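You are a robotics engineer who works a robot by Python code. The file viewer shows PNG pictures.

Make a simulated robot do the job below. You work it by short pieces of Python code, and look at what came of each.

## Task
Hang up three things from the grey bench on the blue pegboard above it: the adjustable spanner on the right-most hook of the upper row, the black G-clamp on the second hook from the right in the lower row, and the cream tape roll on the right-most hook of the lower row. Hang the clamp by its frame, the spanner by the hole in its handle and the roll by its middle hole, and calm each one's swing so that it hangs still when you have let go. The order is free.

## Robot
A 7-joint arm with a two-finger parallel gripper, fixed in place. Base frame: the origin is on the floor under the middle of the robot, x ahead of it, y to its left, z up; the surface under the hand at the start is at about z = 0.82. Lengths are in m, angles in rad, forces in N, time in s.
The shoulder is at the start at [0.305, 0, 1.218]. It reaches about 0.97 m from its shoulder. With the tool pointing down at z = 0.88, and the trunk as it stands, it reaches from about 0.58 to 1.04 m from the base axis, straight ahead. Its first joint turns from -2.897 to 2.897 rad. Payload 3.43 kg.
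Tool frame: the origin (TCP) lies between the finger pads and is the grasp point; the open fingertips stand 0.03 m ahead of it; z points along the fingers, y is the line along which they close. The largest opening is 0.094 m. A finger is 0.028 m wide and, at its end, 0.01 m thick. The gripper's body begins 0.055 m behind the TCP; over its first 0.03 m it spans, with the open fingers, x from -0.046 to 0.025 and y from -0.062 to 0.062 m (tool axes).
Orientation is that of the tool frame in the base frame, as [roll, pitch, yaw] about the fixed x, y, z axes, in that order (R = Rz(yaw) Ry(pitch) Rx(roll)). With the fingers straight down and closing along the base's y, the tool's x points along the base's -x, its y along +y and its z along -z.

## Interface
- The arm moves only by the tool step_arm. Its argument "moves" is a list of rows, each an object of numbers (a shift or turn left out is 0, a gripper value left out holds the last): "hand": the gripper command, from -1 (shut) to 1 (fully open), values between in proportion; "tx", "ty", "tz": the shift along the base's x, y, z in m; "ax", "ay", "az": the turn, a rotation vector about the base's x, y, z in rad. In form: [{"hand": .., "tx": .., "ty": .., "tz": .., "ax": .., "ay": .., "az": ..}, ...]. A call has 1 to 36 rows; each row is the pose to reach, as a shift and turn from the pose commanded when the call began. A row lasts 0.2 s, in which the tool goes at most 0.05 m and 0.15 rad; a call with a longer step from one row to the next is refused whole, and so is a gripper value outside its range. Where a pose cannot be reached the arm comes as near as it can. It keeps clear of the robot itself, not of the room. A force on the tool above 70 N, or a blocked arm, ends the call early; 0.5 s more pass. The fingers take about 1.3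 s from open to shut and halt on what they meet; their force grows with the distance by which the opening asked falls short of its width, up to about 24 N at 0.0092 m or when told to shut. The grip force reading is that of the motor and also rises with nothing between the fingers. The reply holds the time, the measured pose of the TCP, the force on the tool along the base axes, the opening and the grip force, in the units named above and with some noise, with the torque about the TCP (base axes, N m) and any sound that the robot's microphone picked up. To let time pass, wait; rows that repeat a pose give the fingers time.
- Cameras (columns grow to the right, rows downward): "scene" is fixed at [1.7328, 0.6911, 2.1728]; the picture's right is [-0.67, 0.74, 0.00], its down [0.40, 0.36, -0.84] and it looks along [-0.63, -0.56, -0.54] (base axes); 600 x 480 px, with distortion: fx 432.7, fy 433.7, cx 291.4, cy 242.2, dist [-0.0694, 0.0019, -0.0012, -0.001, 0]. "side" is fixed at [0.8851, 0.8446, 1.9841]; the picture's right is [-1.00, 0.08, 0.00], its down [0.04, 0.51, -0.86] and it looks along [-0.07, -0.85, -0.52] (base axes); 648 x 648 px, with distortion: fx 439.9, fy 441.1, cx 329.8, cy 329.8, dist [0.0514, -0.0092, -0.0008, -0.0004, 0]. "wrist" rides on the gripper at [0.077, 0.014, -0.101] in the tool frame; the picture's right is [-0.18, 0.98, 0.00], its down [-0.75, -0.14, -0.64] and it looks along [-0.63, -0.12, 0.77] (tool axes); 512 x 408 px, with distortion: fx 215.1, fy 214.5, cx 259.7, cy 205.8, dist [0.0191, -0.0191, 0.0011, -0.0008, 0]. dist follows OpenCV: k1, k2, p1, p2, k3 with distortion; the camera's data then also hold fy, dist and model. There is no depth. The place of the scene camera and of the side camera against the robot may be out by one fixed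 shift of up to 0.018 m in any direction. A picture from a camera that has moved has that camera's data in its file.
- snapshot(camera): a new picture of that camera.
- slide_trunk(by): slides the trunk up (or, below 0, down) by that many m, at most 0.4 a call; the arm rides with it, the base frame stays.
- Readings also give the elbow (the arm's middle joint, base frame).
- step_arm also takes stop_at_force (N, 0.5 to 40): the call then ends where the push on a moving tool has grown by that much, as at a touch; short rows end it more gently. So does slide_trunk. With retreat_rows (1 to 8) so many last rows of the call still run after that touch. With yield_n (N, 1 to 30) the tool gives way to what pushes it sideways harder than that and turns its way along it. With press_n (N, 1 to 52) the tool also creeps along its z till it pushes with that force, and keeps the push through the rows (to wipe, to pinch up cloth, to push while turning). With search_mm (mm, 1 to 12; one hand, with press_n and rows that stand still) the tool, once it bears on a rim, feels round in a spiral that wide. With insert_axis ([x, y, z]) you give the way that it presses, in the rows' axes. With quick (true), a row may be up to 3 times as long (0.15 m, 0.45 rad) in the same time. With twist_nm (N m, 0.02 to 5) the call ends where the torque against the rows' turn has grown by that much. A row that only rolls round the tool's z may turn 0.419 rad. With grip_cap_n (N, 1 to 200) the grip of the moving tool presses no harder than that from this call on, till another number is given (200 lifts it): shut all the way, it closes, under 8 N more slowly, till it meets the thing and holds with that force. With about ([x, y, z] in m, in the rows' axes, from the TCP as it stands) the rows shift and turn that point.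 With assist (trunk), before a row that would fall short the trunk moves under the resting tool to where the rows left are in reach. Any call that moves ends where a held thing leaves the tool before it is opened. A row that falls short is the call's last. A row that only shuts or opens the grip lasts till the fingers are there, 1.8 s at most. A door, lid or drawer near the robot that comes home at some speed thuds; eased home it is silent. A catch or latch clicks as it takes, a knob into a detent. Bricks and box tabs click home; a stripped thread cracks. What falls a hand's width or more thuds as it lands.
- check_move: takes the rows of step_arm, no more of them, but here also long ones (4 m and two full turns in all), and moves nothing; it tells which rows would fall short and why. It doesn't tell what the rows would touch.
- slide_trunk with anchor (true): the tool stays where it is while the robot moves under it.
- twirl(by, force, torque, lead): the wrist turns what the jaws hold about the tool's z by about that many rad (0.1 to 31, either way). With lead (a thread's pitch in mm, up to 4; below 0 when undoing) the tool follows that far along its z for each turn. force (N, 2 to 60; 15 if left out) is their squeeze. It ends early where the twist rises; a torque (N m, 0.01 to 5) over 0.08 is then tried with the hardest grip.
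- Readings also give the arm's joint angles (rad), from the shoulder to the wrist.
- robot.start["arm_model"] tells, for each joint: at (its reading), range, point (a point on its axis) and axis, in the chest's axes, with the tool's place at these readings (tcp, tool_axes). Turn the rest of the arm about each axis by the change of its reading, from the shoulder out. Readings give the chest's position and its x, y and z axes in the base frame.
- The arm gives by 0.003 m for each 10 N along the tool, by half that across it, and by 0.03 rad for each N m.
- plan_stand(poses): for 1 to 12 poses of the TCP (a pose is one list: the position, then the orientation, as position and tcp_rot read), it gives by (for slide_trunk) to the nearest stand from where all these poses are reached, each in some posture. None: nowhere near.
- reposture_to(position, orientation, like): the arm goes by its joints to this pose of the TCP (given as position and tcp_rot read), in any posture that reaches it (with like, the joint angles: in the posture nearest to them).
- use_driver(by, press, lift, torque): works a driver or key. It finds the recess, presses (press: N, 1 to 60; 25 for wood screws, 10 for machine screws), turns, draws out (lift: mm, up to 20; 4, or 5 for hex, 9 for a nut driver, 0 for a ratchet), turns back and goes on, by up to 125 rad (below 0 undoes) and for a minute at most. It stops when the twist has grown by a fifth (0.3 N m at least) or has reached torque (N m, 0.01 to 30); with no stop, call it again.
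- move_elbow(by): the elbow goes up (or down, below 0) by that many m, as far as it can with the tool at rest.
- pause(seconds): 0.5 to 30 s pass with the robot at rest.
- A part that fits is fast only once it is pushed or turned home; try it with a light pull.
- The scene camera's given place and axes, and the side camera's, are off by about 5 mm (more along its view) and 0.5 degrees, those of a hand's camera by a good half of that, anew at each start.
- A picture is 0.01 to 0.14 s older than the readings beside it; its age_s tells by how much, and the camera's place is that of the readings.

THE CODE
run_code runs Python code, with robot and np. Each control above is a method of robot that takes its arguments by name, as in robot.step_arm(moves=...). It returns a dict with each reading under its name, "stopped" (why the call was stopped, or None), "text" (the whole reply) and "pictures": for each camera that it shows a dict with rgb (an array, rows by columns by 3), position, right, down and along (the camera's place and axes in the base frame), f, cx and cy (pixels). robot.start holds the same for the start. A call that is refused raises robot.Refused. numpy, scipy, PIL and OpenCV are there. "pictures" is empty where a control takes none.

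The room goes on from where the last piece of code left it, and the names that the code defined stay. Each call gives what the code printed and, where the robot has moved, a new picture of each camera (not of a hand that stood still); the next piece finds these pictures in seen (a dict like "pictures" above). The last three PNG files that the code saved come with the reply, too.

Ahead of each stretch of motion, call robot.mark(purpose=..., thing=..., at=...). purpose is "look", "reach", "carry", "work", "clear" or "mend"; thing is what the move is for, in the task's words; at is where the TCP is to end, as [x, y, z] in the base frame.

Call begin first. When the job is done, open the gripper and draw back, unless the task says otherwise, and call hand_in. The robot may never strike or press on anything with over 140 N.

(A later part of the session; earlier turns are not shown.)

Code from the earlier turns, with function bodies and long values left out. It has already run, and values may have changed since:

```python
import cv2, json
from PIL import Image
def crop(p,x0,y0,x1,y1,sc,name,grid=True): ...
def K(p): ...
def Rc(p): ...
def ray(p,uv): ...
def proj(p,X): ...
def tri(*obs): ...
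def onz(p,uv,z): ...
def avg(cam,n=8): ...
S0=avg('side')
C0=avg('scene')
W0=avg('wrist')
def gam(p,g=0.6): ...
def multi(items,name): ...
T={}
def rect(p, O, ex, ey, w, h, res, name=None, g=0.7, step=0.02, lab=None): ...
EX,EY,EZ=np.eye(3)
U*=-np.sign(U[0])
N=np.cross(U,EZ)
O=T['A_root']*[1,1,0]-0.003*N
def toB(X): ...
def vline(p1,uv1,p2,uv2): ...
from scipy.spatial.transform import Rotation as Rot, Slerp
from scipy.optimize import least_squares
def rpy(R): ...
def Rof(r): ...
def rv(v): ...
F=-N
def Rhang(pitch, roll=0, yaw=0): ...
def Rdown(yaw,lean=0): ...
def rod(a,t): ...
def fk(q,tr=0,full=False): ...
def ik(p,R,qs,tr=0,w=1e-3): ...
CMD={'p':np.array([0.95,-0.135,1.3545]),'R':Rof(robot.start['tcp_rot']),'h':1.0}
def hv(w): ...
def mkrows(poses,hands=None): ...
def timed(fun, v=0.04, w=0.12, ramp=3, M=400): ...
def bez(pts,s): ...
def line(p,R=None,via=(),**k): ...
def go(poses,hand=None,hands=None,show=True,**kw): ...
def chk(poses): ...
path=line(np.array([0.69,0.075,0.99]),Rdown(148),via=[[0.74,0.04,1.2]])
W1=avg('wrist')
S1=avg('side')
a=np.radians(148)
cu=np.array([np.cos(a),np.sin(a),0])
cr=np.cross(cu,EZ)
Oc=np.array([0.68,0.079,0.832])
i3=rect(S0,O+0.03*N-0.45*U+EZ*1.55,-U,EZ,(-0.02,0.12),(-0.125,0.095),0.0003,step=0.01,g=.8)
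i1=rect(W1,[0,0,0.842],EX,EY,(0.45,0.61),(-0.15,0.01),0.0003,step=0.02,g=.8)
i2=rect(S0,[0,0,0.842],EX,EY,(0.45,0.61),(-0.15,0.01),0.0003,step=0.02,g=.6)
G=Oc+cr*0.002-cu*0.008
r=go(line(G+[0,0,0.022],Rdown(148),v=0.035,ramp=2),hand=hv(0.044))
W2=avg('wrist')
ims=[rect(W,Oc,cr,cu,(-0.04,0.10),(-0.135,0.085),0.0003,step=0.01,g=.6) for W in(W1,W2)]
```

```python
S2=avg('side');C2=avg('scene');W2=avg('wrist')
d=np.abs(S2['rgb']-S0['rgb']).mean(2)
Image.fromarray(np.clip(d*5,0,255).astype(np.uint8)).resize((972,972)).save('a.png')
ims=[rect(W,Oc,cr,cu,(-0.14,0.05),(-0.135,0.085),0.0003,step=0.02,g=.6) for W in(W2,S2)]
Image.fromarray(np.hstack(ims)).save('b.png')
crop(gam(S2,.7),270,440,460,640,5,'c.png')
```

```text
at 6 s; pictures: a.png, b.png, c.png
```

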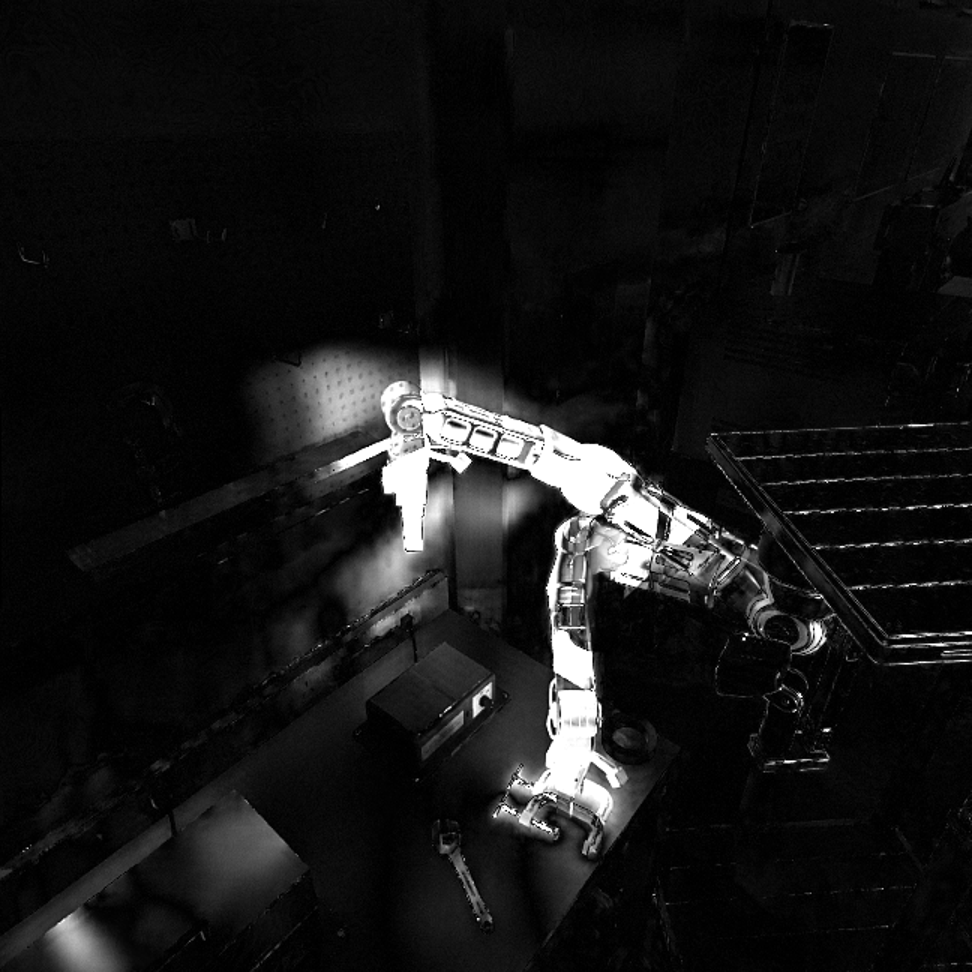

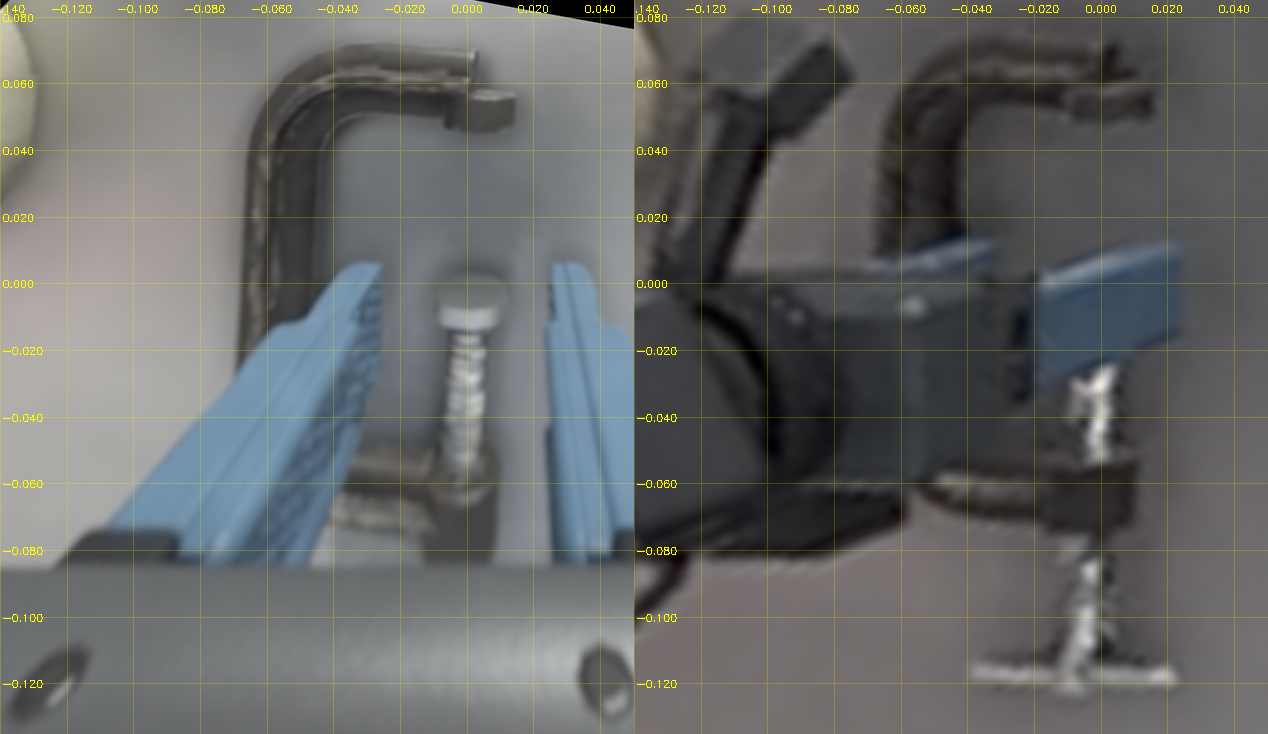

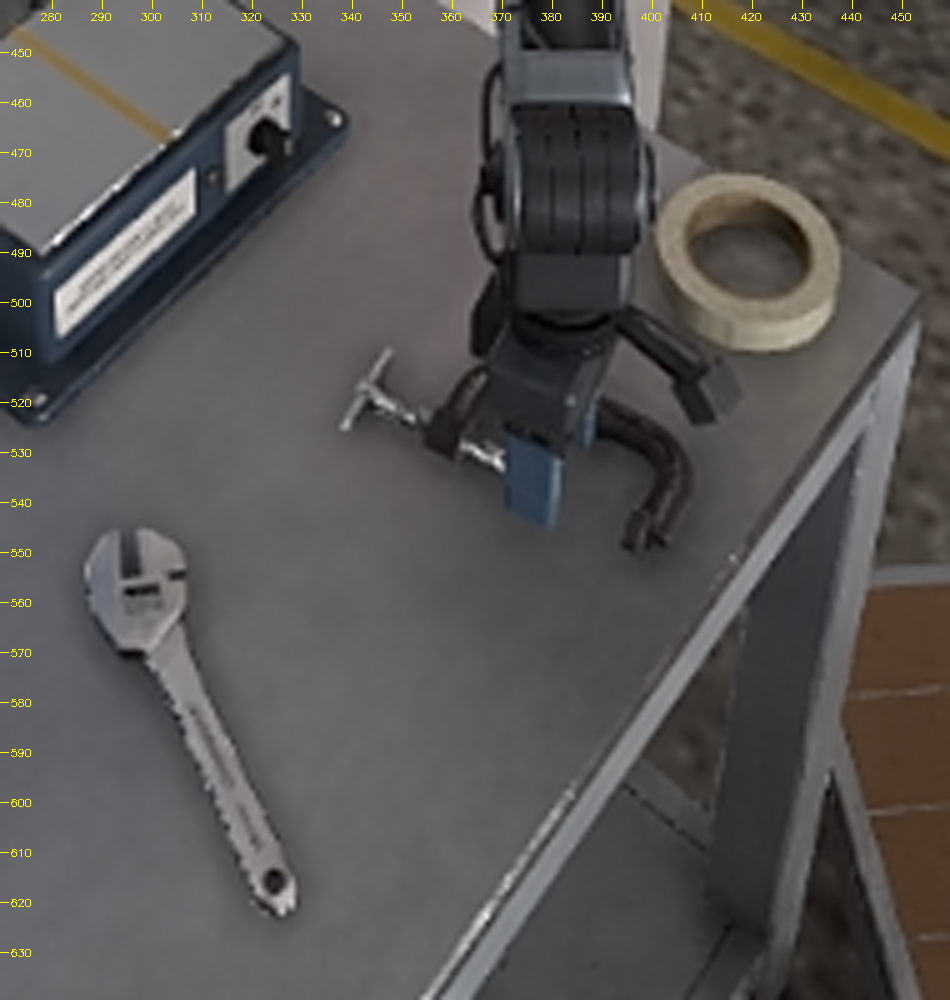

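```python
G=Oc-cr*0.058-cu*0.009;G[2]=0.853
robot.mark(purpose='reach',thing='black G-clamp',at=list(map(float,G)))
p0=CMD['p'].copy();p1=G+[0,0,0.02]
r=go(line(p1,Rdown(145.3),via=[p0+[0,0,0.02],p1+[0,0,0.022]],v=0.025,ramp=2))
W3=avg('wrist',4);R3=r
crop(gam(W3,.7),100,0,420,260,3.5,'a.png')
Rm=Rof(r['tcp_rot']);pm=np.array(r['position'])
rect(W3,[pm[0],pm[1],0.832],Rm[:,1],Rm[:,0],(-0.06,0.10),(-0.09,0.09),0.00025,'b.png',step=0.01,g=.6)
```

```text
time_s: 7.2
position: [0.6562, 0.0261, 0.8754]
tcp_rot: [-3.141, -0.002, 2.535]
wrist_force: [-0.4, 0.7, -0.4]
ft_torque: [0.02, 0.01, -0.01]
gripper_width: 0.0441
gripper_force: 0.1
joint angles: [0.942, 1.557, -1.995, 2.325, 1.262, -1.276, 2.039]
elbow: [0.5699, -0.3027, 1.1975]
joints allow a turn about the tool's z of: [1.047, -5.061]
trunk travel left (down, up): [-0.333, 0.157]
chest position: [0.3076, 0.0003, 1.218]
chest axes: [[1.0, 0.0001, -0.0015], [-0.0001, 1.0, 0.0003], [0.0015, -0.0003, 1.0]]
stopped None err [-0.0007  0.0011  0.0024] [ 0.0007  0.002  -0.001 ]
at 7 s; pictures: scene, wrist, side, a.png, b.png
```

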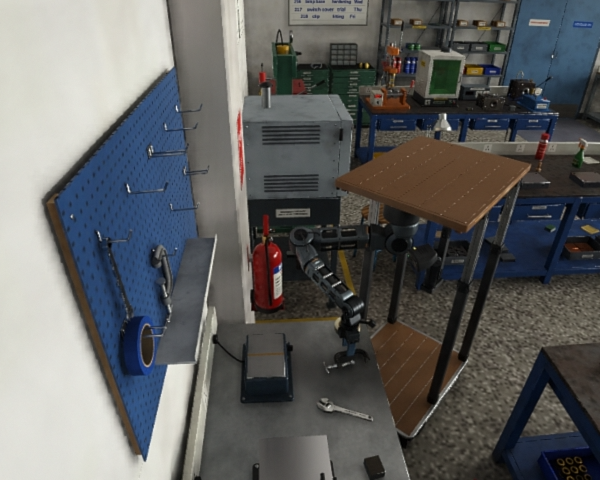

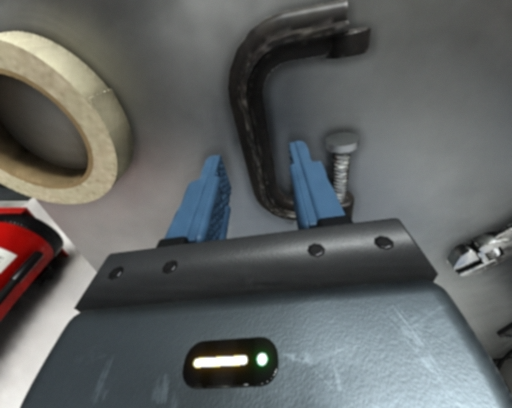

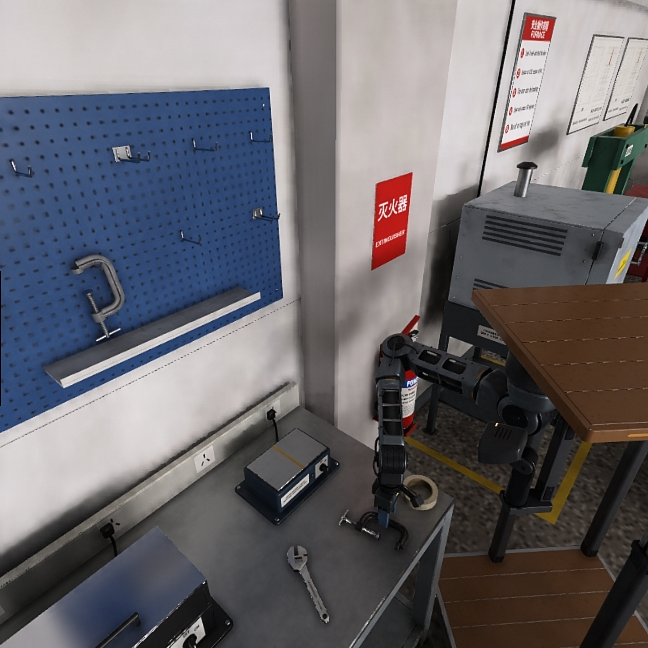

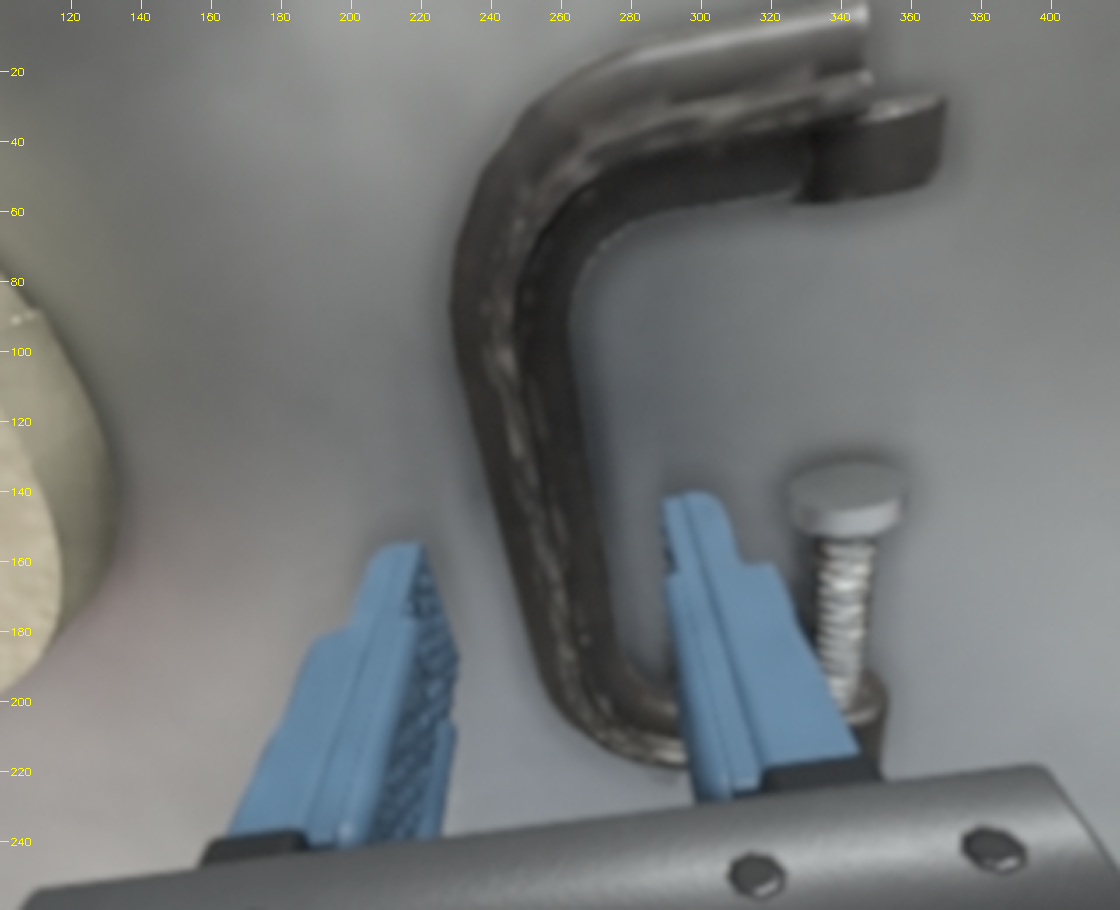

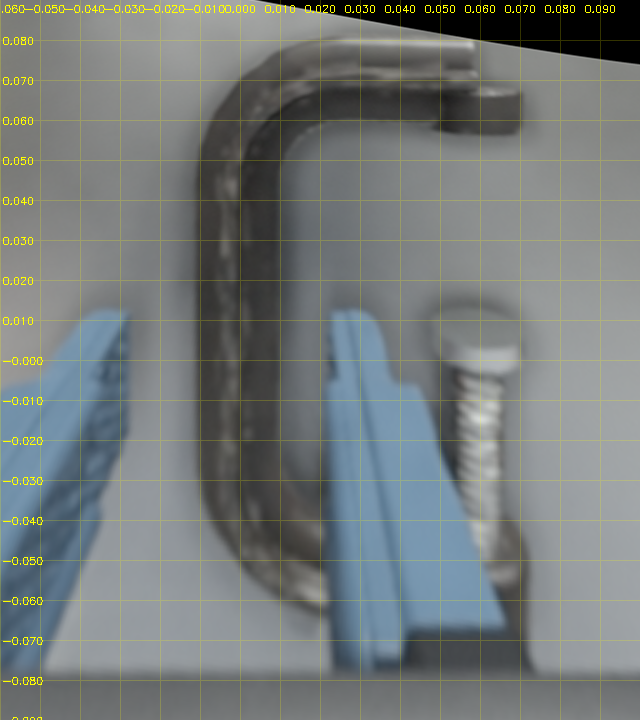

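```python
for nm,a_,b_ in[('ribend',(235.5,57.5),(347.5,22)),('anvil corner',(262,61),(369.5,27)),('outer',(236,37.5),(347.5,2)),('padtop',(259,164.5),(341.5,146))]:
    print(nm,tri((W2,a_),(W3,b_)))
def t2w(r,x): return np.array(r['position'])+np.atleast_2d(x)@Rof(r['tcp_rot']).T
print(proj(W3,t2w(R3,[[0.014,-0.022,0.03],[0.014,0.022,0.03],[-0.014,-0.022,0.03]])))
r=go(line(G+[0,0,-0.002],v=0.005,ramp=0),stop_at_force=4)
W4=avg('wrist',2)
crop(gam(W4,.7),100,0,420,260,3,'a.png')
```

```text
ribend (array([0.6287, 0.113 , 0.8416]), [0.0003008492320043533, 0.00030084923200429713])
anvil corner (array([0.6399, 0.1217, 0.8343]), [0.0003831553615232187, 0.0003831553615233143])
outer (array([0.6232, 0.1186, 0.8356]), [0.0005416167730605856, 0.000541616773060462])
padtop (array([0.6866, 0.0765, 0.8338]), [0.00028402249650547246, 0.0002840224965057228])
[[224.538  159.3382]
 [289.5423 148.2184]
 [235.1226 192.1332]]
time_s: 8.6
position: [0.6561, 0.0255, 0.8533]
tcp_rot: [-3.139, -0.002, 2.535]
wrist_force: [0.1, 0.1, 0.3]
ft_torque: [-0.02, -0.02, 0.0]
gripper_width: 0.0441
gripper_force: 0.0
joint angles: [0.937, 1.518, -2.035, 2.297, 1.211, -1.267, 2.035]
elbow: [0.571, -0.3048, 1.1828]
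joints allow a turn about the tool's z of: [1.396, -5.236]
trunk travel left (down, up): [-0.333, 0.157]
chest position: [0.3076, 0.0003, 1.218]
chest axes: [[1.0, 0.0, -0.0015], [0.0, 1.0, 0.0003], [0.0015, -0.0003, 1.0]]
stopped None err [-0.0008  0.0005  0.0023] [-0.001   0.0031 -0.001 ]
at 9 s; pictures: scene, wrist, side, a.png
```

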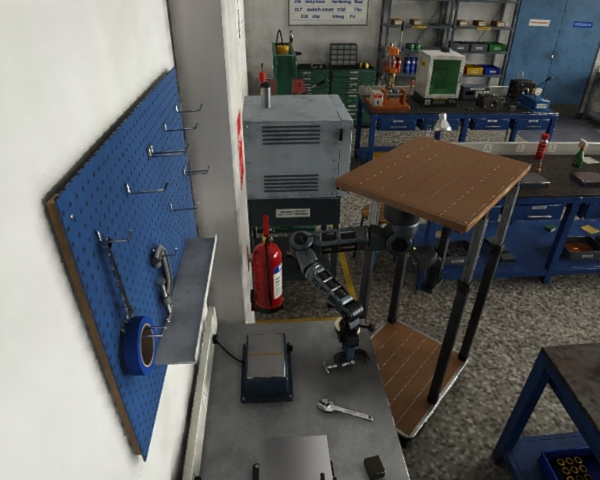

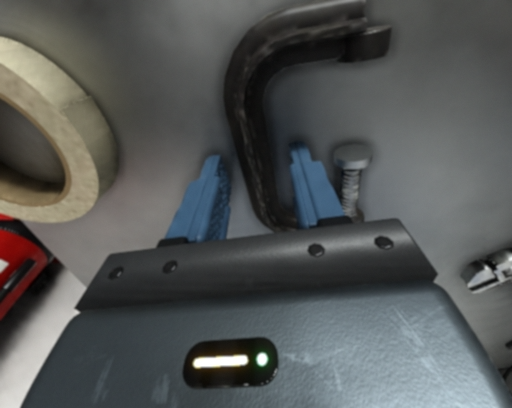

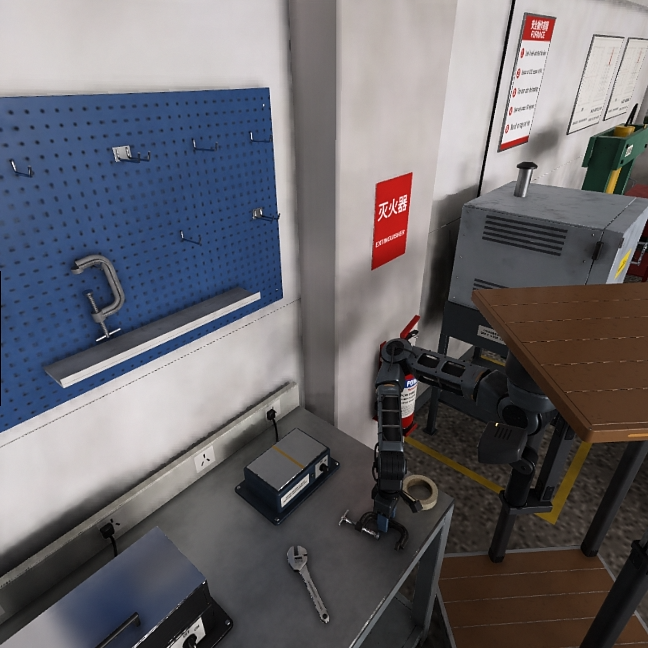

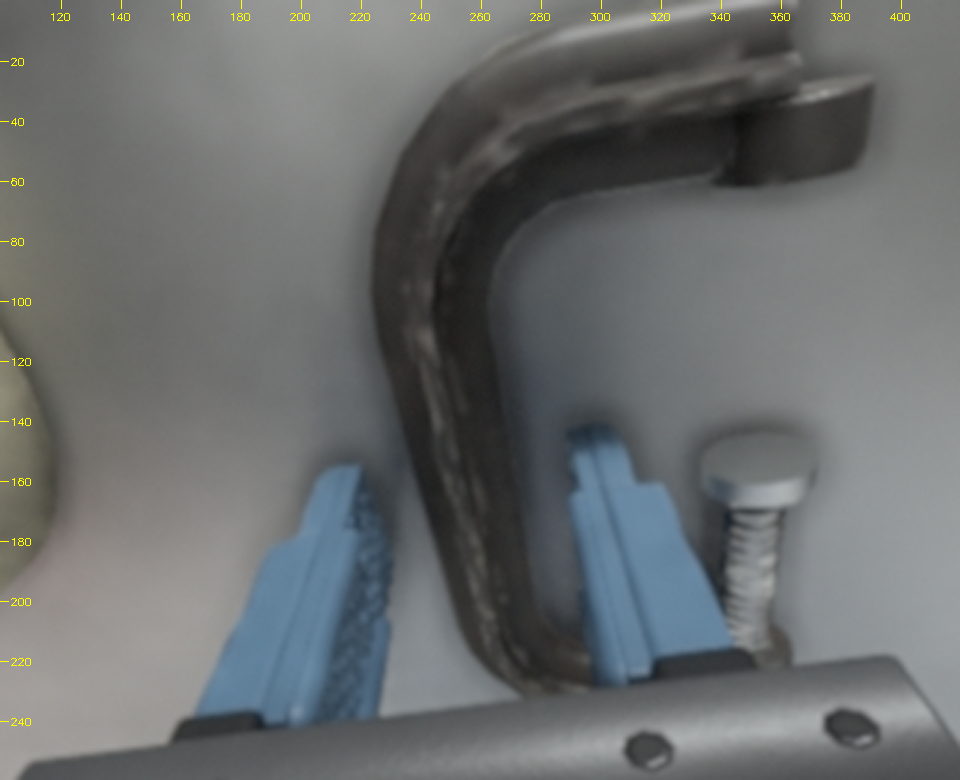

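```python
def hold(n=1): return [(CMD['p'].copy(),CMD['R'].copy())]*n
r=go(hold(1),hands=[-1])
W5=avg('wrist',3);R5=r
if 0.012<r['gripper_width']<0.026:
    robot.mark(purpose='carry',thing='black G-clamp',at=[1.15,-0.21,1.545])
    r=robot.slide_trunk(by=0.155);print(r['text'],r['stopped'])
    CMD['p']=CMD['p']+[0,0,0.155]
    W6=avg('wrist',3);R6=r
    multi([(gam(W5,.7),180,0,420,260,2.5),(gam(W6,.7),180,0,420,260,2.5)],'a.png')
```

```text
time_s: 9.5
position: [0.6554, 0.0243, 0.8533]
tcp_rot: [-3.139, -0.003, 2.535]
wrist_force: [-1.0, -1.1, -0.6]
mean force: [0.14, -0.48, 0.23]
ft_torque: [-0.05, -0.14, -0.02]
gripper_width: 0.0218
gripper_force: 23.7
joint angles: [0.935, 1.518, -2.035, 2.297, 1.213, -1.267, 2.035]
elbow: [0.5683, -0.3018, 1.1813]
joints allow a turn about the tool's z of: [1.396, -5.236]
trunk travel left (down, up): [-0.333, 0.157]
chest position: [0.3076, 0.0002, 1.218]
chest axes: [[1.0, 0.0, -0.0015], [0.0, 1.0, 0.0003], [0.0015, -0.0003, 1.0]]
stopped None err [-0.0015 -0.0007  0.0023] [-0.0004  0.0039 -0.001 ]
time_s: 11.8
position: [0.6548, 0.0251, 1.0089]
tcp_rot: [-3.137, -0.003, 2.535]
wrist_force: [-0.1, -0.9, -4.6]
ft_torque: [-0.08, 0.11, -0.03]
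gripper_width: 0.0215
gripper_force: 24.3
joint angles: [0.934, 1.522, -2.04, 2.299, 1.211, -1.262, 2.039]
elbow: [0.5716, -0.3017, 1.3364]
trunk travel left (down, up): [-0.488, 0.002]
chest position: [0.3074, -0.0, 1.3738]
chest axes: [[1.0, 0.0, -0.0015], [0.0, 1.0, 0.0002], [0.0015, -0.0002, 1.0]] None
at 12 s; pictures: scene, wrist, side, a.png
```

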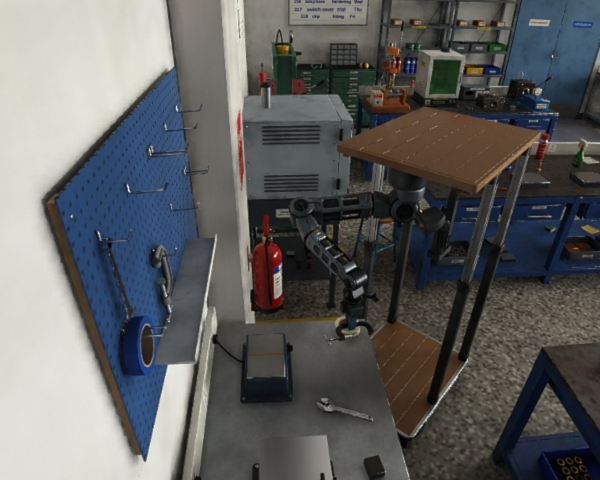

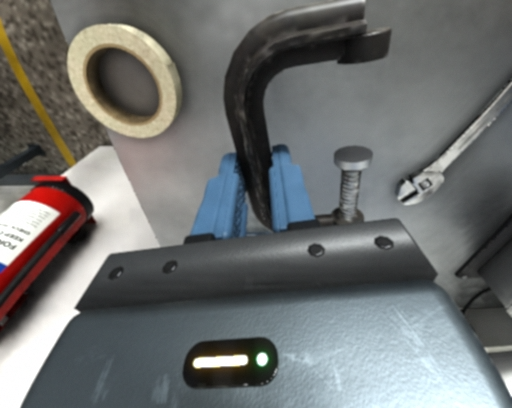

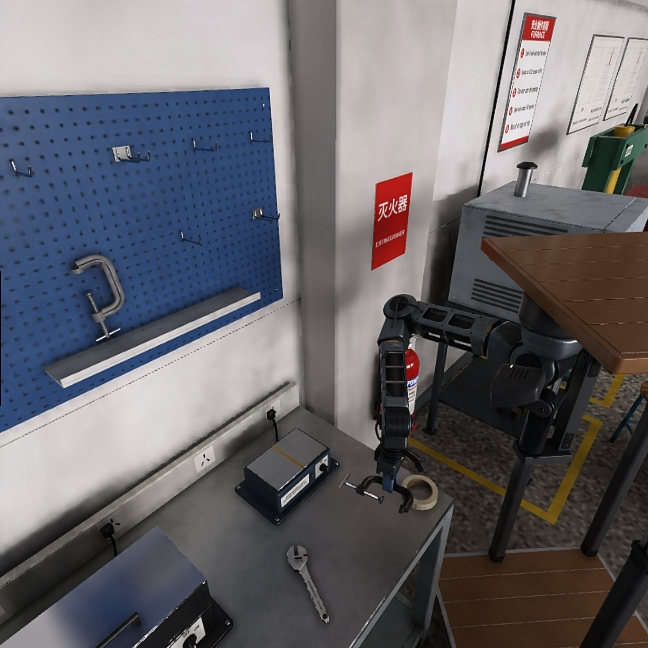

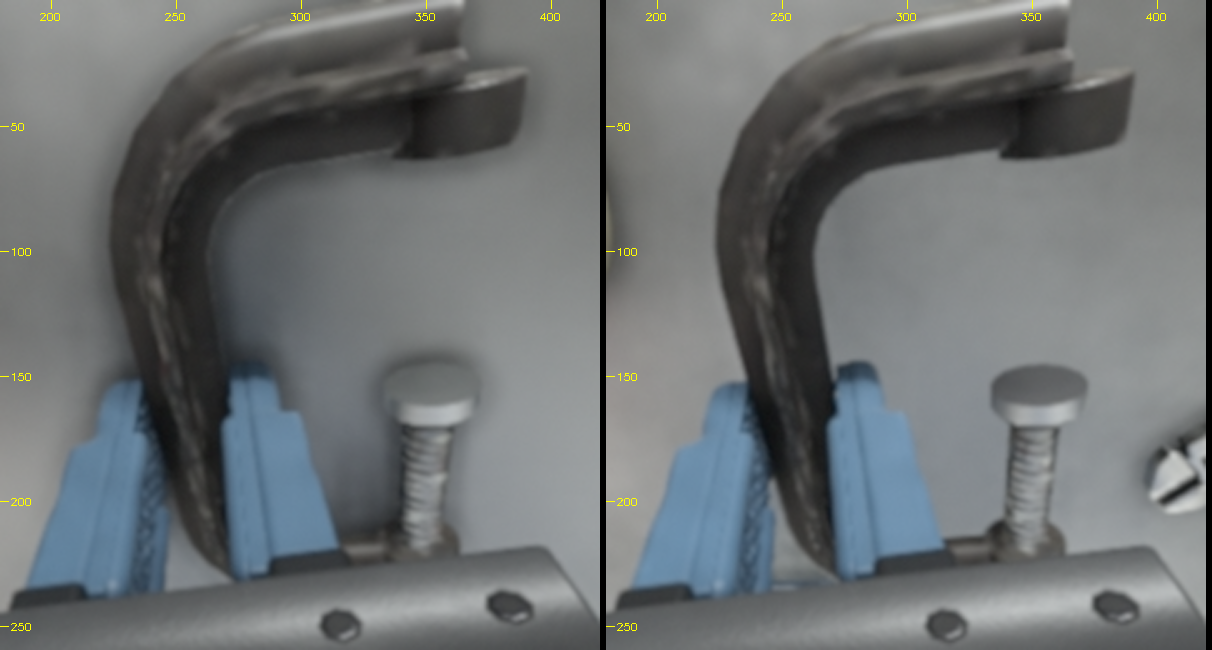

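```python
def Bw(u,n,z): return O+U*u+N*n+EZ*z
YF=np.degrees(np.arctan2(F[1],F[0]))%360
def sm(s): return s*s*(3-2*s)
p0=CMD['p'].copy();p1=Bw(-0.283,0.19,1.572)
def fun(s): return bez([p0,p0+[0.08,0,0.2],Bw(-0.27,0.30,1.52),p1],s), Rdown(145.3+(YF-145.3)*(1-(1-s)**1.4),90*s**1.6)
path=timed(fun,v=0.04,w=0.135)
chk(path)
q=np.array(r['joint angles'])
for i,(p,R) in enumerate(path):
    q,e=ik(p,R,q,0.157)
    if i%3==0 or i==len(path)-1: print(i,toB(p),q.round(2),round(e,4),toB(fk(q,0.157,True)[2][3]))
```

```text
29 would fall short: row 18, 19, 20, 21, 22, 23, 24, 25, 26, 27, 28, 29 (row 18: the arm would meet the robot's body; short by 0.022 m and 0.087 rad; another posture of the arm reaches the last pose; with assist the robot looks for a place from which the rows are in reach)
0 [-0.108   0.5698  1.0109] [ 0.93  1.53 -2.04  2.28  1.22 -1.25  1.99] 0.0 [0.1841 0.4014 1.3403]
3 [-0.1214  0.5541  1.0574] [ 0.92  1.63 -1.95  2.26  1.4  -1.25  1.62] 0.0 [0.1793 0.3997 1.3833]
6 [-0.1418  0.5256  1.1252] [ 0.9   1.72 -1.8   2.15  1.67 -1.35  1.08] 0.0 [0.1697 0.4023 1.4247]
9 [-0.1644  0.4893  1.1979] [ 0.83  1.79 -1.69  1.96  1.85 -1.56  0.57] 0.0 [0.1411 0.4082 1.4584]
12 [-0.1883  0.4461  1.2734] [ 0.72  1.88 -1.64  1.73  1.9  -1.81  0.09] 0.0 [0.0975 0.4223 1.495 ]
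15 [-0.2125  0.3974  1.3492] [ 0.6   1.98 -1.67  1.52  1.78 -2.   -0.41] 0.0 [0.0543 0.4465 1.5335]
18 [-0.2361  0.3446  1.422 ] [ 0.5   2.11 -1.78  1.37  1.58 -1.99 -0.92] 0.0 [0.0272 0.4787 1.5768]
21 [-0.2573  0.2896  1.488 ] [ 0.5   2.16 -1.79  1.33  1.26 -1.87 -1.31] 0.0 [0.0273 0.4895 1.5933]
24 [-0.2743  0.2344  1.542 ] [ 0.57  2.16 -1.76  1.37  0.92 -1.65 -1.5 ] 0.0 [0.0506 0.4814 1.5943]
27 [-0.2824  0.1944  1.5698] [ 0.62  2.16 -1.82  1.4   0.65 -1.45 -1.47] 0.0 [0.0673 0.4745 1.5916]
28 [-0.283  0.19   1.572] [ 0.62  2.16 -1.83  1.39  0.61 -1.44 -1.45] 0.0 [0.0672 0.4737 1.5903]
at 12 s; pictures: scene, wrist, side
```

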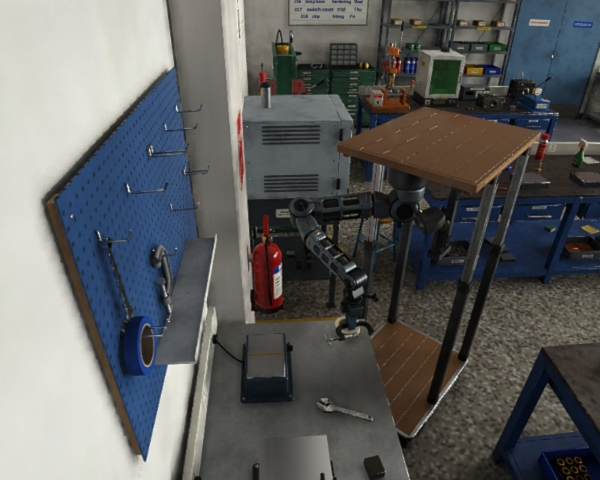

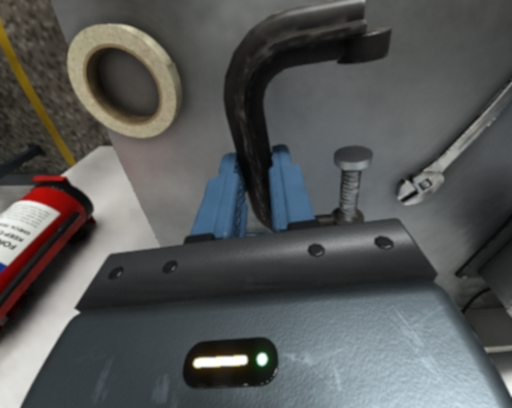

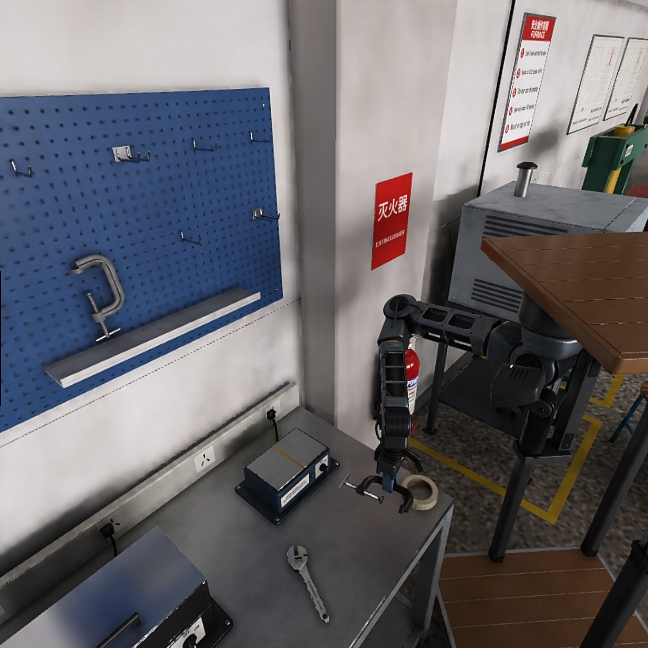

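```python
LA=np.cross(-EZ,F)
def show_ik(path,q,tr=0.157,ev=3):
    for i,(p,R) in enumerate(path):
        q,e=ik(p,R,q,tr)
        if i%ev==0 or i==len(path)-1: print(i,toB(p),q.round(2),round(e,4),toB(fk(q,tr,True)[2][3]))
    return q
def fun(s): return bez([p0,p0+[0.12,-0.03,0.15],Bw(-0.27,0.24,1.45),p1],s), rv(LA*np.pi/2*s)@Rdown(145.3+(YF-145.3)*s)
path=timed(fun,v=0.04,w=0.14)
chk(path);show_ik(path,np.array(r['joint angles']))
```

```text
27 every row is in reach
0 [-0.1086  0.5678  1.0107] [ 0.92  1.53 -2.04  2.28  1.21 -1.26  2.01] 0.0 [0.1821 0.4012 1.3411]
3 [-0.1274  0.5344  1.0572] [ 0.87  1.67 -1.99  2.28  1.23 -1.29  1.78] 0.0 [0.1579 0.3999 1.3991]
6 [-0.1544  0.4829  1.128 ] [ 0.81  1.86 -1.93  2.24  1.28 -1.33  1.4 ] 0.0 [0.136  0.4127 1.4764]
9 [-0.1821  0.4266  1.2055] [ 0.78  2.03 -1.9   2.14  1.31 -1.35  0.96] 0.0 [0.1228 0.4372 1.5426]
12 [-0.2093  0.3689  1.286 ] [ 0.75  2.16 -1.89  2.01  1.29 -1.37  0.49] 0.0 [0.112  0.4642 1.5901]
15 [-0.2343  0.3134  1.3659] [ 0.74  2.16 -1.82  1.85  1.17 -1.47 -0.02] 0.0 [0.1085 0.4661 1.5923]
18 [-0.2557  0.2633  1.4413] [ 0.71  2.16 -1.8   1.68  1.01 -1.5  -0.52] 0.0 [0.0968 0.4686 1.5931]
21 [-0.2721  0.2221  1.5086] [ 0.66  2.16 -1.8   1.53  0.83 -1.48 -0.99] 0.0 [0.0818 0.4716 1.5929]
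24 [-0.2815  0.1952  1.5601] [ 0.63  2.16 -1.83  1.42  0.67 -1.45 -1.36] 0.0 [0.0695 0.4742 1.592 ]
26 [-0.283  0.19   1.572] [ 0.62  2.16 -1.84  1.39  0.62 -1.44 -1.45] 0.0 [0.0669 0.4747 1.5917]
at 12 s; pictures: scene, wrist, side
```

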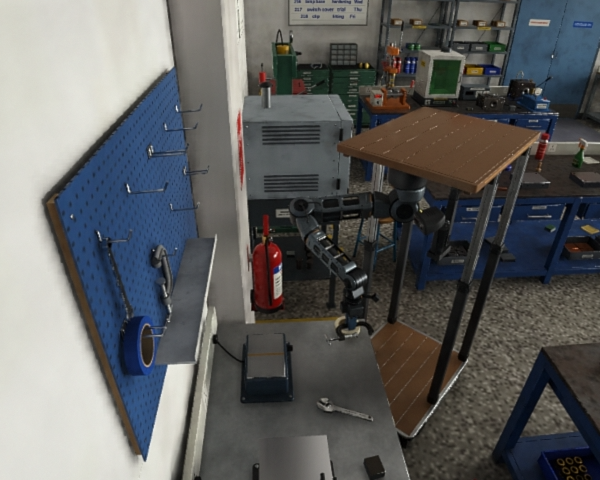

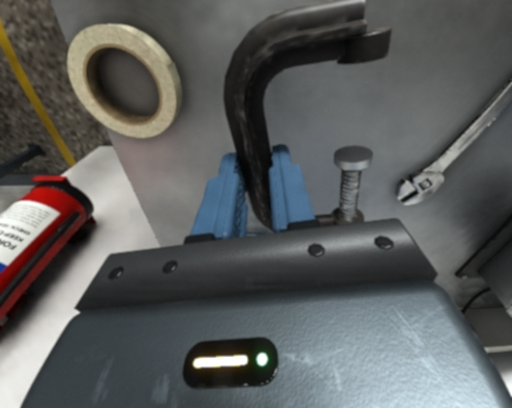

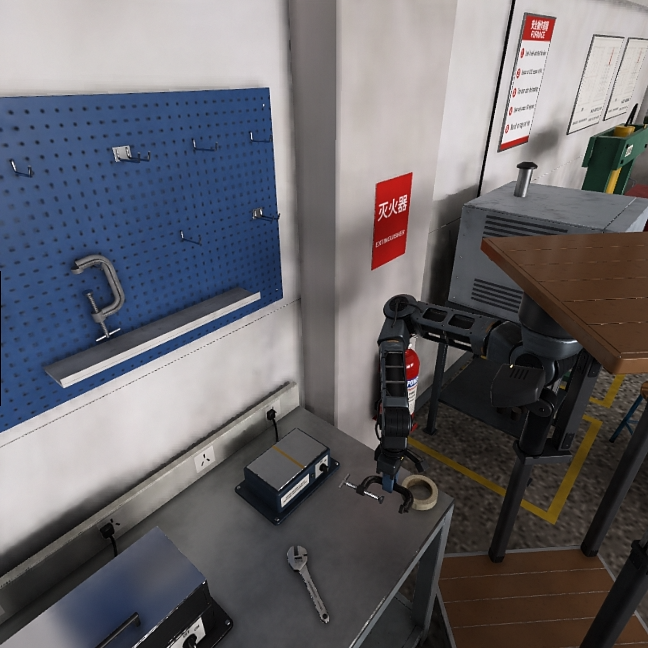

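```python
robot.mark(purpose='carry',thing='black G-clamp',at=list(map(float,Bw(-0.283,0.06,1.545))))
r=go(path)
W7=avg('wrist',6);S7=avg('side',4);C7=avg('scene',4);R7=r
def mark_img(p,pts,x0,y0,x1,y1,sc,name,g=.7):
    c=crop(gam(p,g),x0,y0,x1,y1,sc,'tmp.jpg')
    if len(pts):
        for u,v in proj(p,pts): cv2.circle(c,(int(round((u-x0+.5)*sc)),int(round((v-y0+.5)*sc))),3,(255,0,0),1)
    if name: Image.fromarray(c).save(name)
    return c
HB=np.array([T['B_'+k] for k in('top','root','bend','tip')])
mark_img(W7,HB,200,0,400,170,5,'a.png');
```

```text
time_s: 18.2
position: [1.0498, -0.118, 1.5742]
tcp_rot: [-3.087, -1.566, -0.839]
wrist_force: [1.0, -0.1, -4.9]
ft_torque: [0.2, 0.01, -0.03]
gripper_width: 0.0215
gripper_force: 23.8
joint angles: [0.651, 1.923, -1.484, 1.403, 0.339, -1.574, -1.707]
elbow: [0.6274, -0.1979, 1.5159]
joints allow a turn about the tool's z of: [5.76, -0.698]
trunk travel left (down, up): [-0.488, 0.002]
chest position: [0.3077, -0.0003, 1.3716]
chest axes: [[1.0, 0.0, -0.0019], [0.0, 1.0, 0.0002], [0.0019, -0.0002, 1.0]]
stopped None err [-0.002  -0.0001  0.0022] [ 0.0036  0.0032 -0.0038]
at 18 s; pictures: scene, wrist, side, a.png
```

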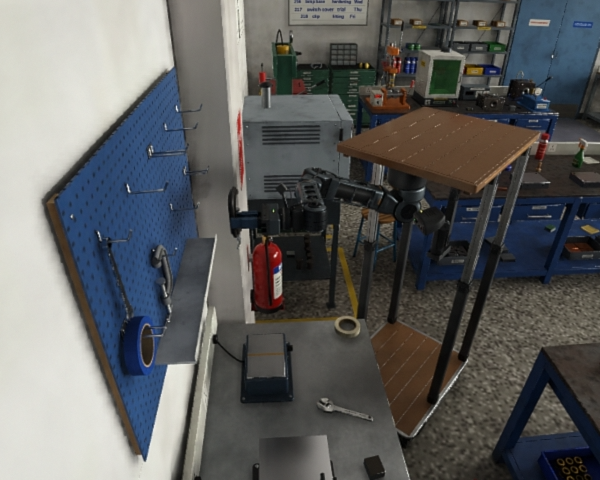

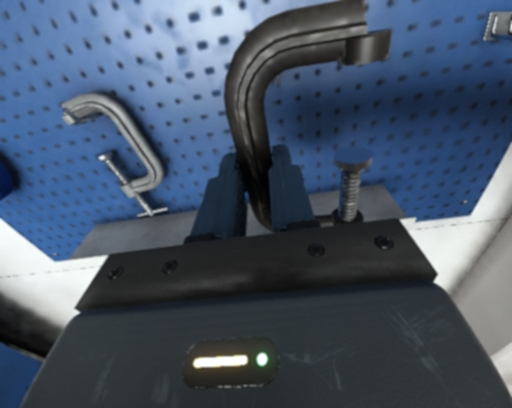

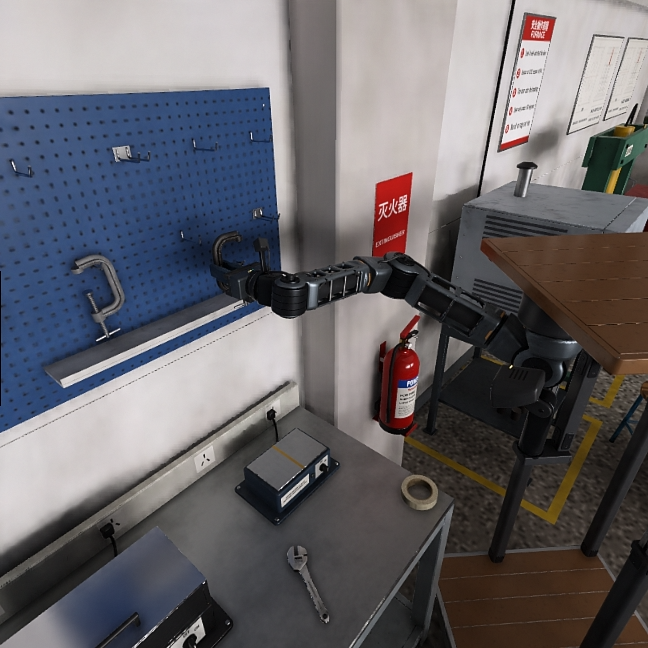

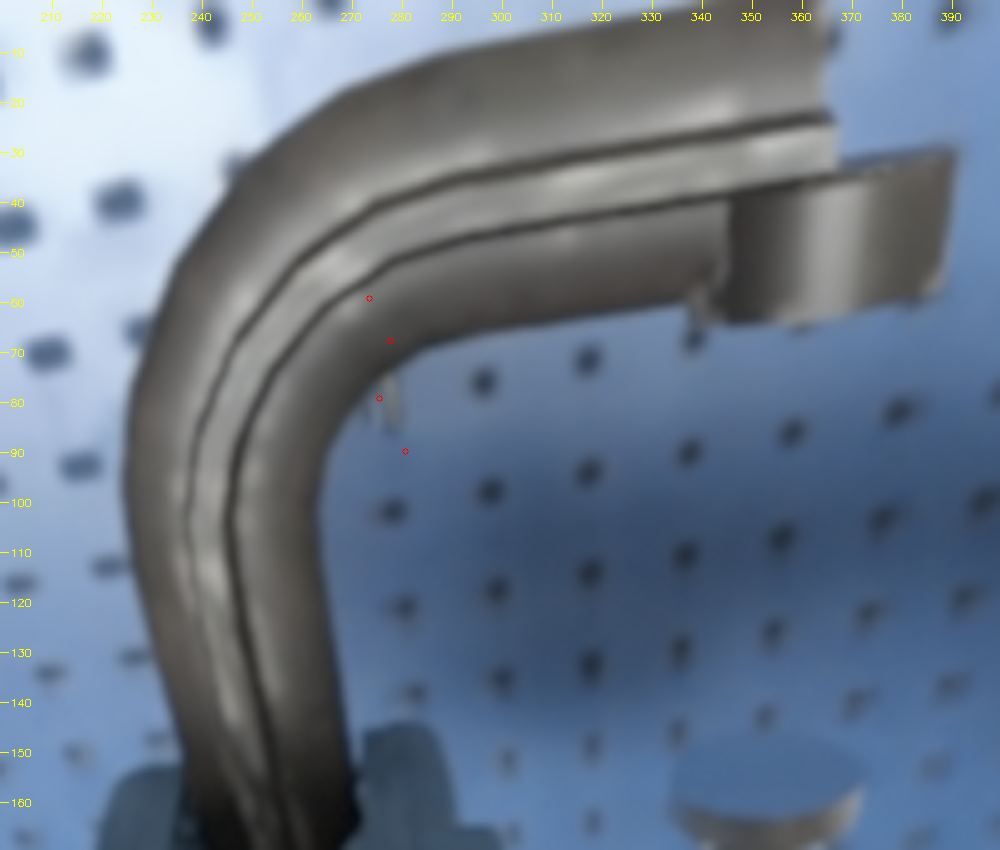

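```python
from scipy import ndimage as ndi
def holes(p,Ob,w,h,res=0.001,thr=6):
    im=rect(p,Ob,U,EZ,w,h,res,step=0,g=1).astype(np.float32)
    g=np.log(im.mean(2)+5)
    d=(ndi.gaussian_filter(g,5)-ndi.gaussian_filter(g,1.6))*100
    blue=(im[...,2]>im[...,0]*1.35)&(im[...,2]>60)
    ok=ndi.uniform_filter(blue.astype(float),19)>0.9
    mx=(d==ndi.maximum_filter(d,13))&(d>thr)&ok
    out=[]
    for y,x in zip(*np.nonzero(mx)):
        if min(x,y)<6 or y>d.shape[0]-7 or x>d.shape[1]-7: continue
        ww=np.clip(d[y-5:y+6,x-5:x+6]-0.3*d[y,x],0,None);yy,xx=np.mgrid[-5:6,-5:6]
        out.append([w[0]+(x+(ww*xx).sum()/ww.sum())*res,h[1]-(y+(ww*yy).sum()/ww.sum())*res])
    out=np.array(out);return out,proj(p,Ob+out[:,:1]*U+out[:,1:]*EZ)
h7,uv7=holes(W7,O,(-0.6,0.07),(1.42,1.69))
im=rect(W7,O,U,EZ,(-0.65,0.12),(1.3,1.72),0.0007,step=0.05)
for u,z in h7: cv2.circle(im,(int((u+0.65)/0.0007),int((1.72-z)/0.0007)),6,(255,0,0),1)
Image.fromarray(im).save('a.png')
hS,uvS=holes(S1,O,(-0.55,0.07),(1.42,1.91))
def fitgrid(h,o=(-0.255,1.622),pitch=0.0254):
    A=np.array([[pitch,0],[0,pitch],o])
    for rad in(0.06,0.12,0.2,0.3,1,1):
        ij=np.round((h-A[2])@np.linalg.inv(A[:2]));M=np.c_[ij,np.ones(len(h))]
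        e=np.linalg.norm(M@A-h,axis=1);k=(np.linalg.norm(h-o,axis=1)<rad)&(e<(0.008 if rad<0.1 else 0.003))
        if k.sum()>5:A=np.linalg.lstsq(M[k],h[k],rcond=None)[0]
    print(k.sum(),A.ravel()*1000,np.sqrt((e[k]**2).mean()));return ij[k],k
ij7,k7=fitgrid(h7);ijS,kS=fitgrid(hS)
```

```text
134 [  24.5411   -0.091     0.0452   24.3761 -256.9792 1622.4345] 0.0011283837002401447
413 [  25.4851   -0.0462   -0.0055   25.3506 -256.6692 1621.6814] 0.0008782576980999986
at 18 s; pictures: a.png
```

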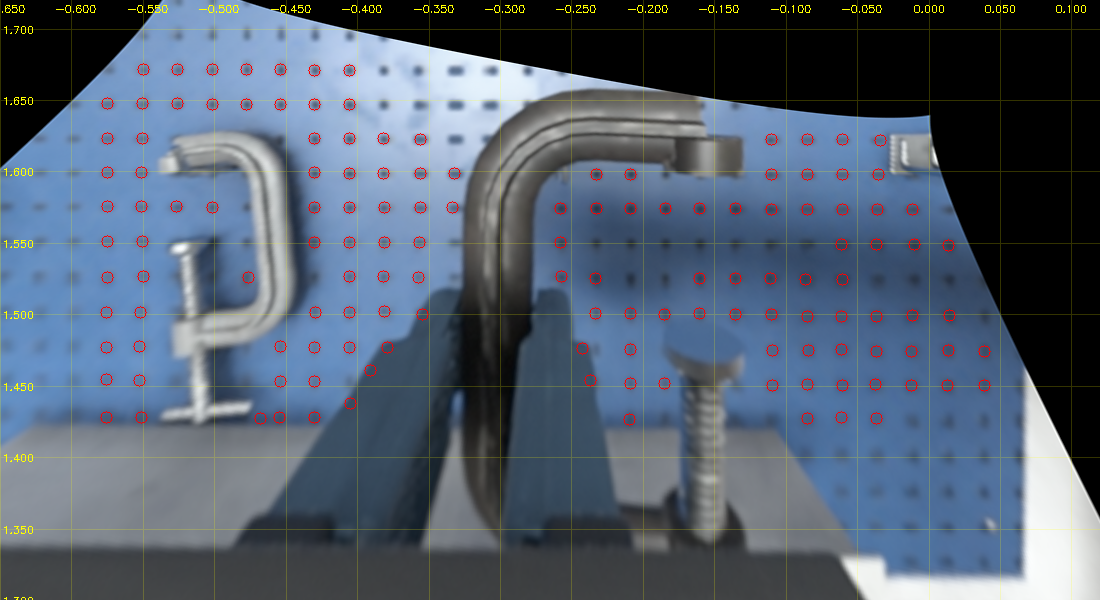

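```python
def pnp(p,ij,uv,pitch=0.0254,free=True):
    def X(x):
        Rb=rv(U*x[3]+N*x[4]+EZ*x[5]) if free else rv(EZ*x[5])
        return Bw(x[0],x[1],x[2])+(ij[:,:1]*pitch*U+ij[:,1:]*pitch*EZ)@Rb.T
    s=least_squares(lambda x:(proj(p,X(x))-uv).ravel(),[-0.257,0,1.622,0,0,0],loss='soft_l1',f_scale=0.5)
    print(s.x[:3],np.degrees(s.x[3:]),np.sqrt((s.fun**2).mean()));return s.x
x7=pnp(W7,ij7,uv7[k7]);pnp(W7,ij7,uv7[k7],free=False)
xS=pnp(S1,ijS,uvS[kS]);pnp(S1,ijS,uvS[kS],free=False)
def onn(p,uv,n):
    o,d=ray(p,uv);return toB(o+d*(n-(o-O)@N)/(d@N))
for n in(0.058,0.063,0.068):print(onn(W7,(278.3,84.5),n))
print(toB(r['position']))
```

```text
[-0.2578 -0.0102  1.622 ] [-0.0091 -0.0025 -0.4621] 0.48631399677835285
[-0.2578 -0.0102  1.622 ] [ 0.     0.    -0.465] 0.4862792836162514
[-0.2555 -0.0022  1.6209] [ 0.0211  0.0407 -0.4956] 0.23068751972689325
[-0.2557 -0.0021  1.621 ] [ 0.0056  0.     -0.4541] 0.23365763250006316
[-0.2572  0.058   1.605 ]
[-0.2574  0.063   1.606 ]
[-0.2576  0.068   1.607 ]
[-0.2815  0.1913  1.5742]
at 18 s; pictures: none, as the robot has not moved
```

```python
Oold,Uold,Nold=O.copy(),U.copy(),N.copy()
O=Bw(-0.2578,-0.0102,0);Rz=rv(EZ*np.radians(-0.46));U=Rz@U;N=Rz@N;F=-N;LA=np.cross(-EZ,F);YF=np.degrees(np.arctan2(F[1],F[0]))%360
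print(toB(CMD['p']))
def poly(pts,rad):
    # polyline with rounded corners -> function of s
    pts=[np.array(p,float) for p in pts];out=[pts[0]]
    for a,b,c in zip(pts[:-2],pts[1:-1],pts[2:]):
        d1=min(rad,0.49*np.linalg.norm(a-b));d2=min(rad,0.49*np.linalg.norm(c-b))
        A=b+(a-b)/np.linalg.norm(a-b)*d1;C_=b+(c-b)/np.linalg.norm(c-b)*d2
        out+=[bez([A,b,C_],t) for t in np.linspace(0,1,15)]
    out=np.array(out+[pts[-1]]);L=np.r_[0,np.cumsum(np.linalg.norm(np.diff(out,axis=0),axis=1))];L/=L[-1]
    return lambda s:np.array([np.interp(s,L,out[:,i]) for i in range(3)])
def pline(pts,R=None,rad=0.02,**k):
    f=poly([CMD['p'].copy(),*pts],rad);R0=CMD['R'].copy();a=Rot.from_matrix((R0 if R is None else R)@R0.T).as_rotvec()
    return timed(lambda s:(f(s),rv(a*s)@R0),**k)
uc=-0.031
path=pline([Bw(uc,0.056,1.577),Bw(uc,0.056,1.553)],Rhang(0,2.5),rad=0.02,v=0.022,ramp=3)
robot.mark(purpose='carry',thing='black G-clamp',at=list(map(float,Bw(uc,0.056,1.544))))
r=go(path)
W8=avg('wrist',6);S8=avg('side',4);C8=avg('scene',4);R8=r
HB=np.array([Bw(0,0.004,1.622),Bw(0,0.004,1.6013),Bw(0,0.0755,1.6045),Bw(0,0.083,1.623)])
mark_img(W8,HB,200,0,400,190,5,'a.png');
multi([(gam(S8,.7),150,210,250,330,6),(gam(C8,.7),150,170,250,290,6)],'b.png')
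```

```text
[-0.0236  0.2004  1.572 ]
time_s: 20.8
position: [1.1567, -0.2146, 1.5546]
tcp_rot: [-1.66, -1.528, -2.27]
wrist_force: [0.9, -0.8, -3.9]
ft_torque: [0.17, -0.05, -0.01]
gripper_width: 0.0215
gripper_force: 24.4
joint angles: [0.483, 1.827, -1.52, 0.796, 0.255, -1.133, -1.766]
elbow: [0.668, -0.1503, 1.4777]
joints allow a turn about the tool's z of: [5.411, -1.396]
trunk travel left (down, up): [-0.488, 0.002]
chest position: [0.3078, -0.0003, 1.3716]
chest axes: [[1.0, 0.0001, -0.002], [-0.0001, 1.0, 0.0002], [0.002, -0.0002, 1.0]]
stopped None err [-0.0022  0.0005  0.0016] [0.002  0.0034 0.0003]
at 21 s; pictures: scene, wrist, side, a.png, b.png
```

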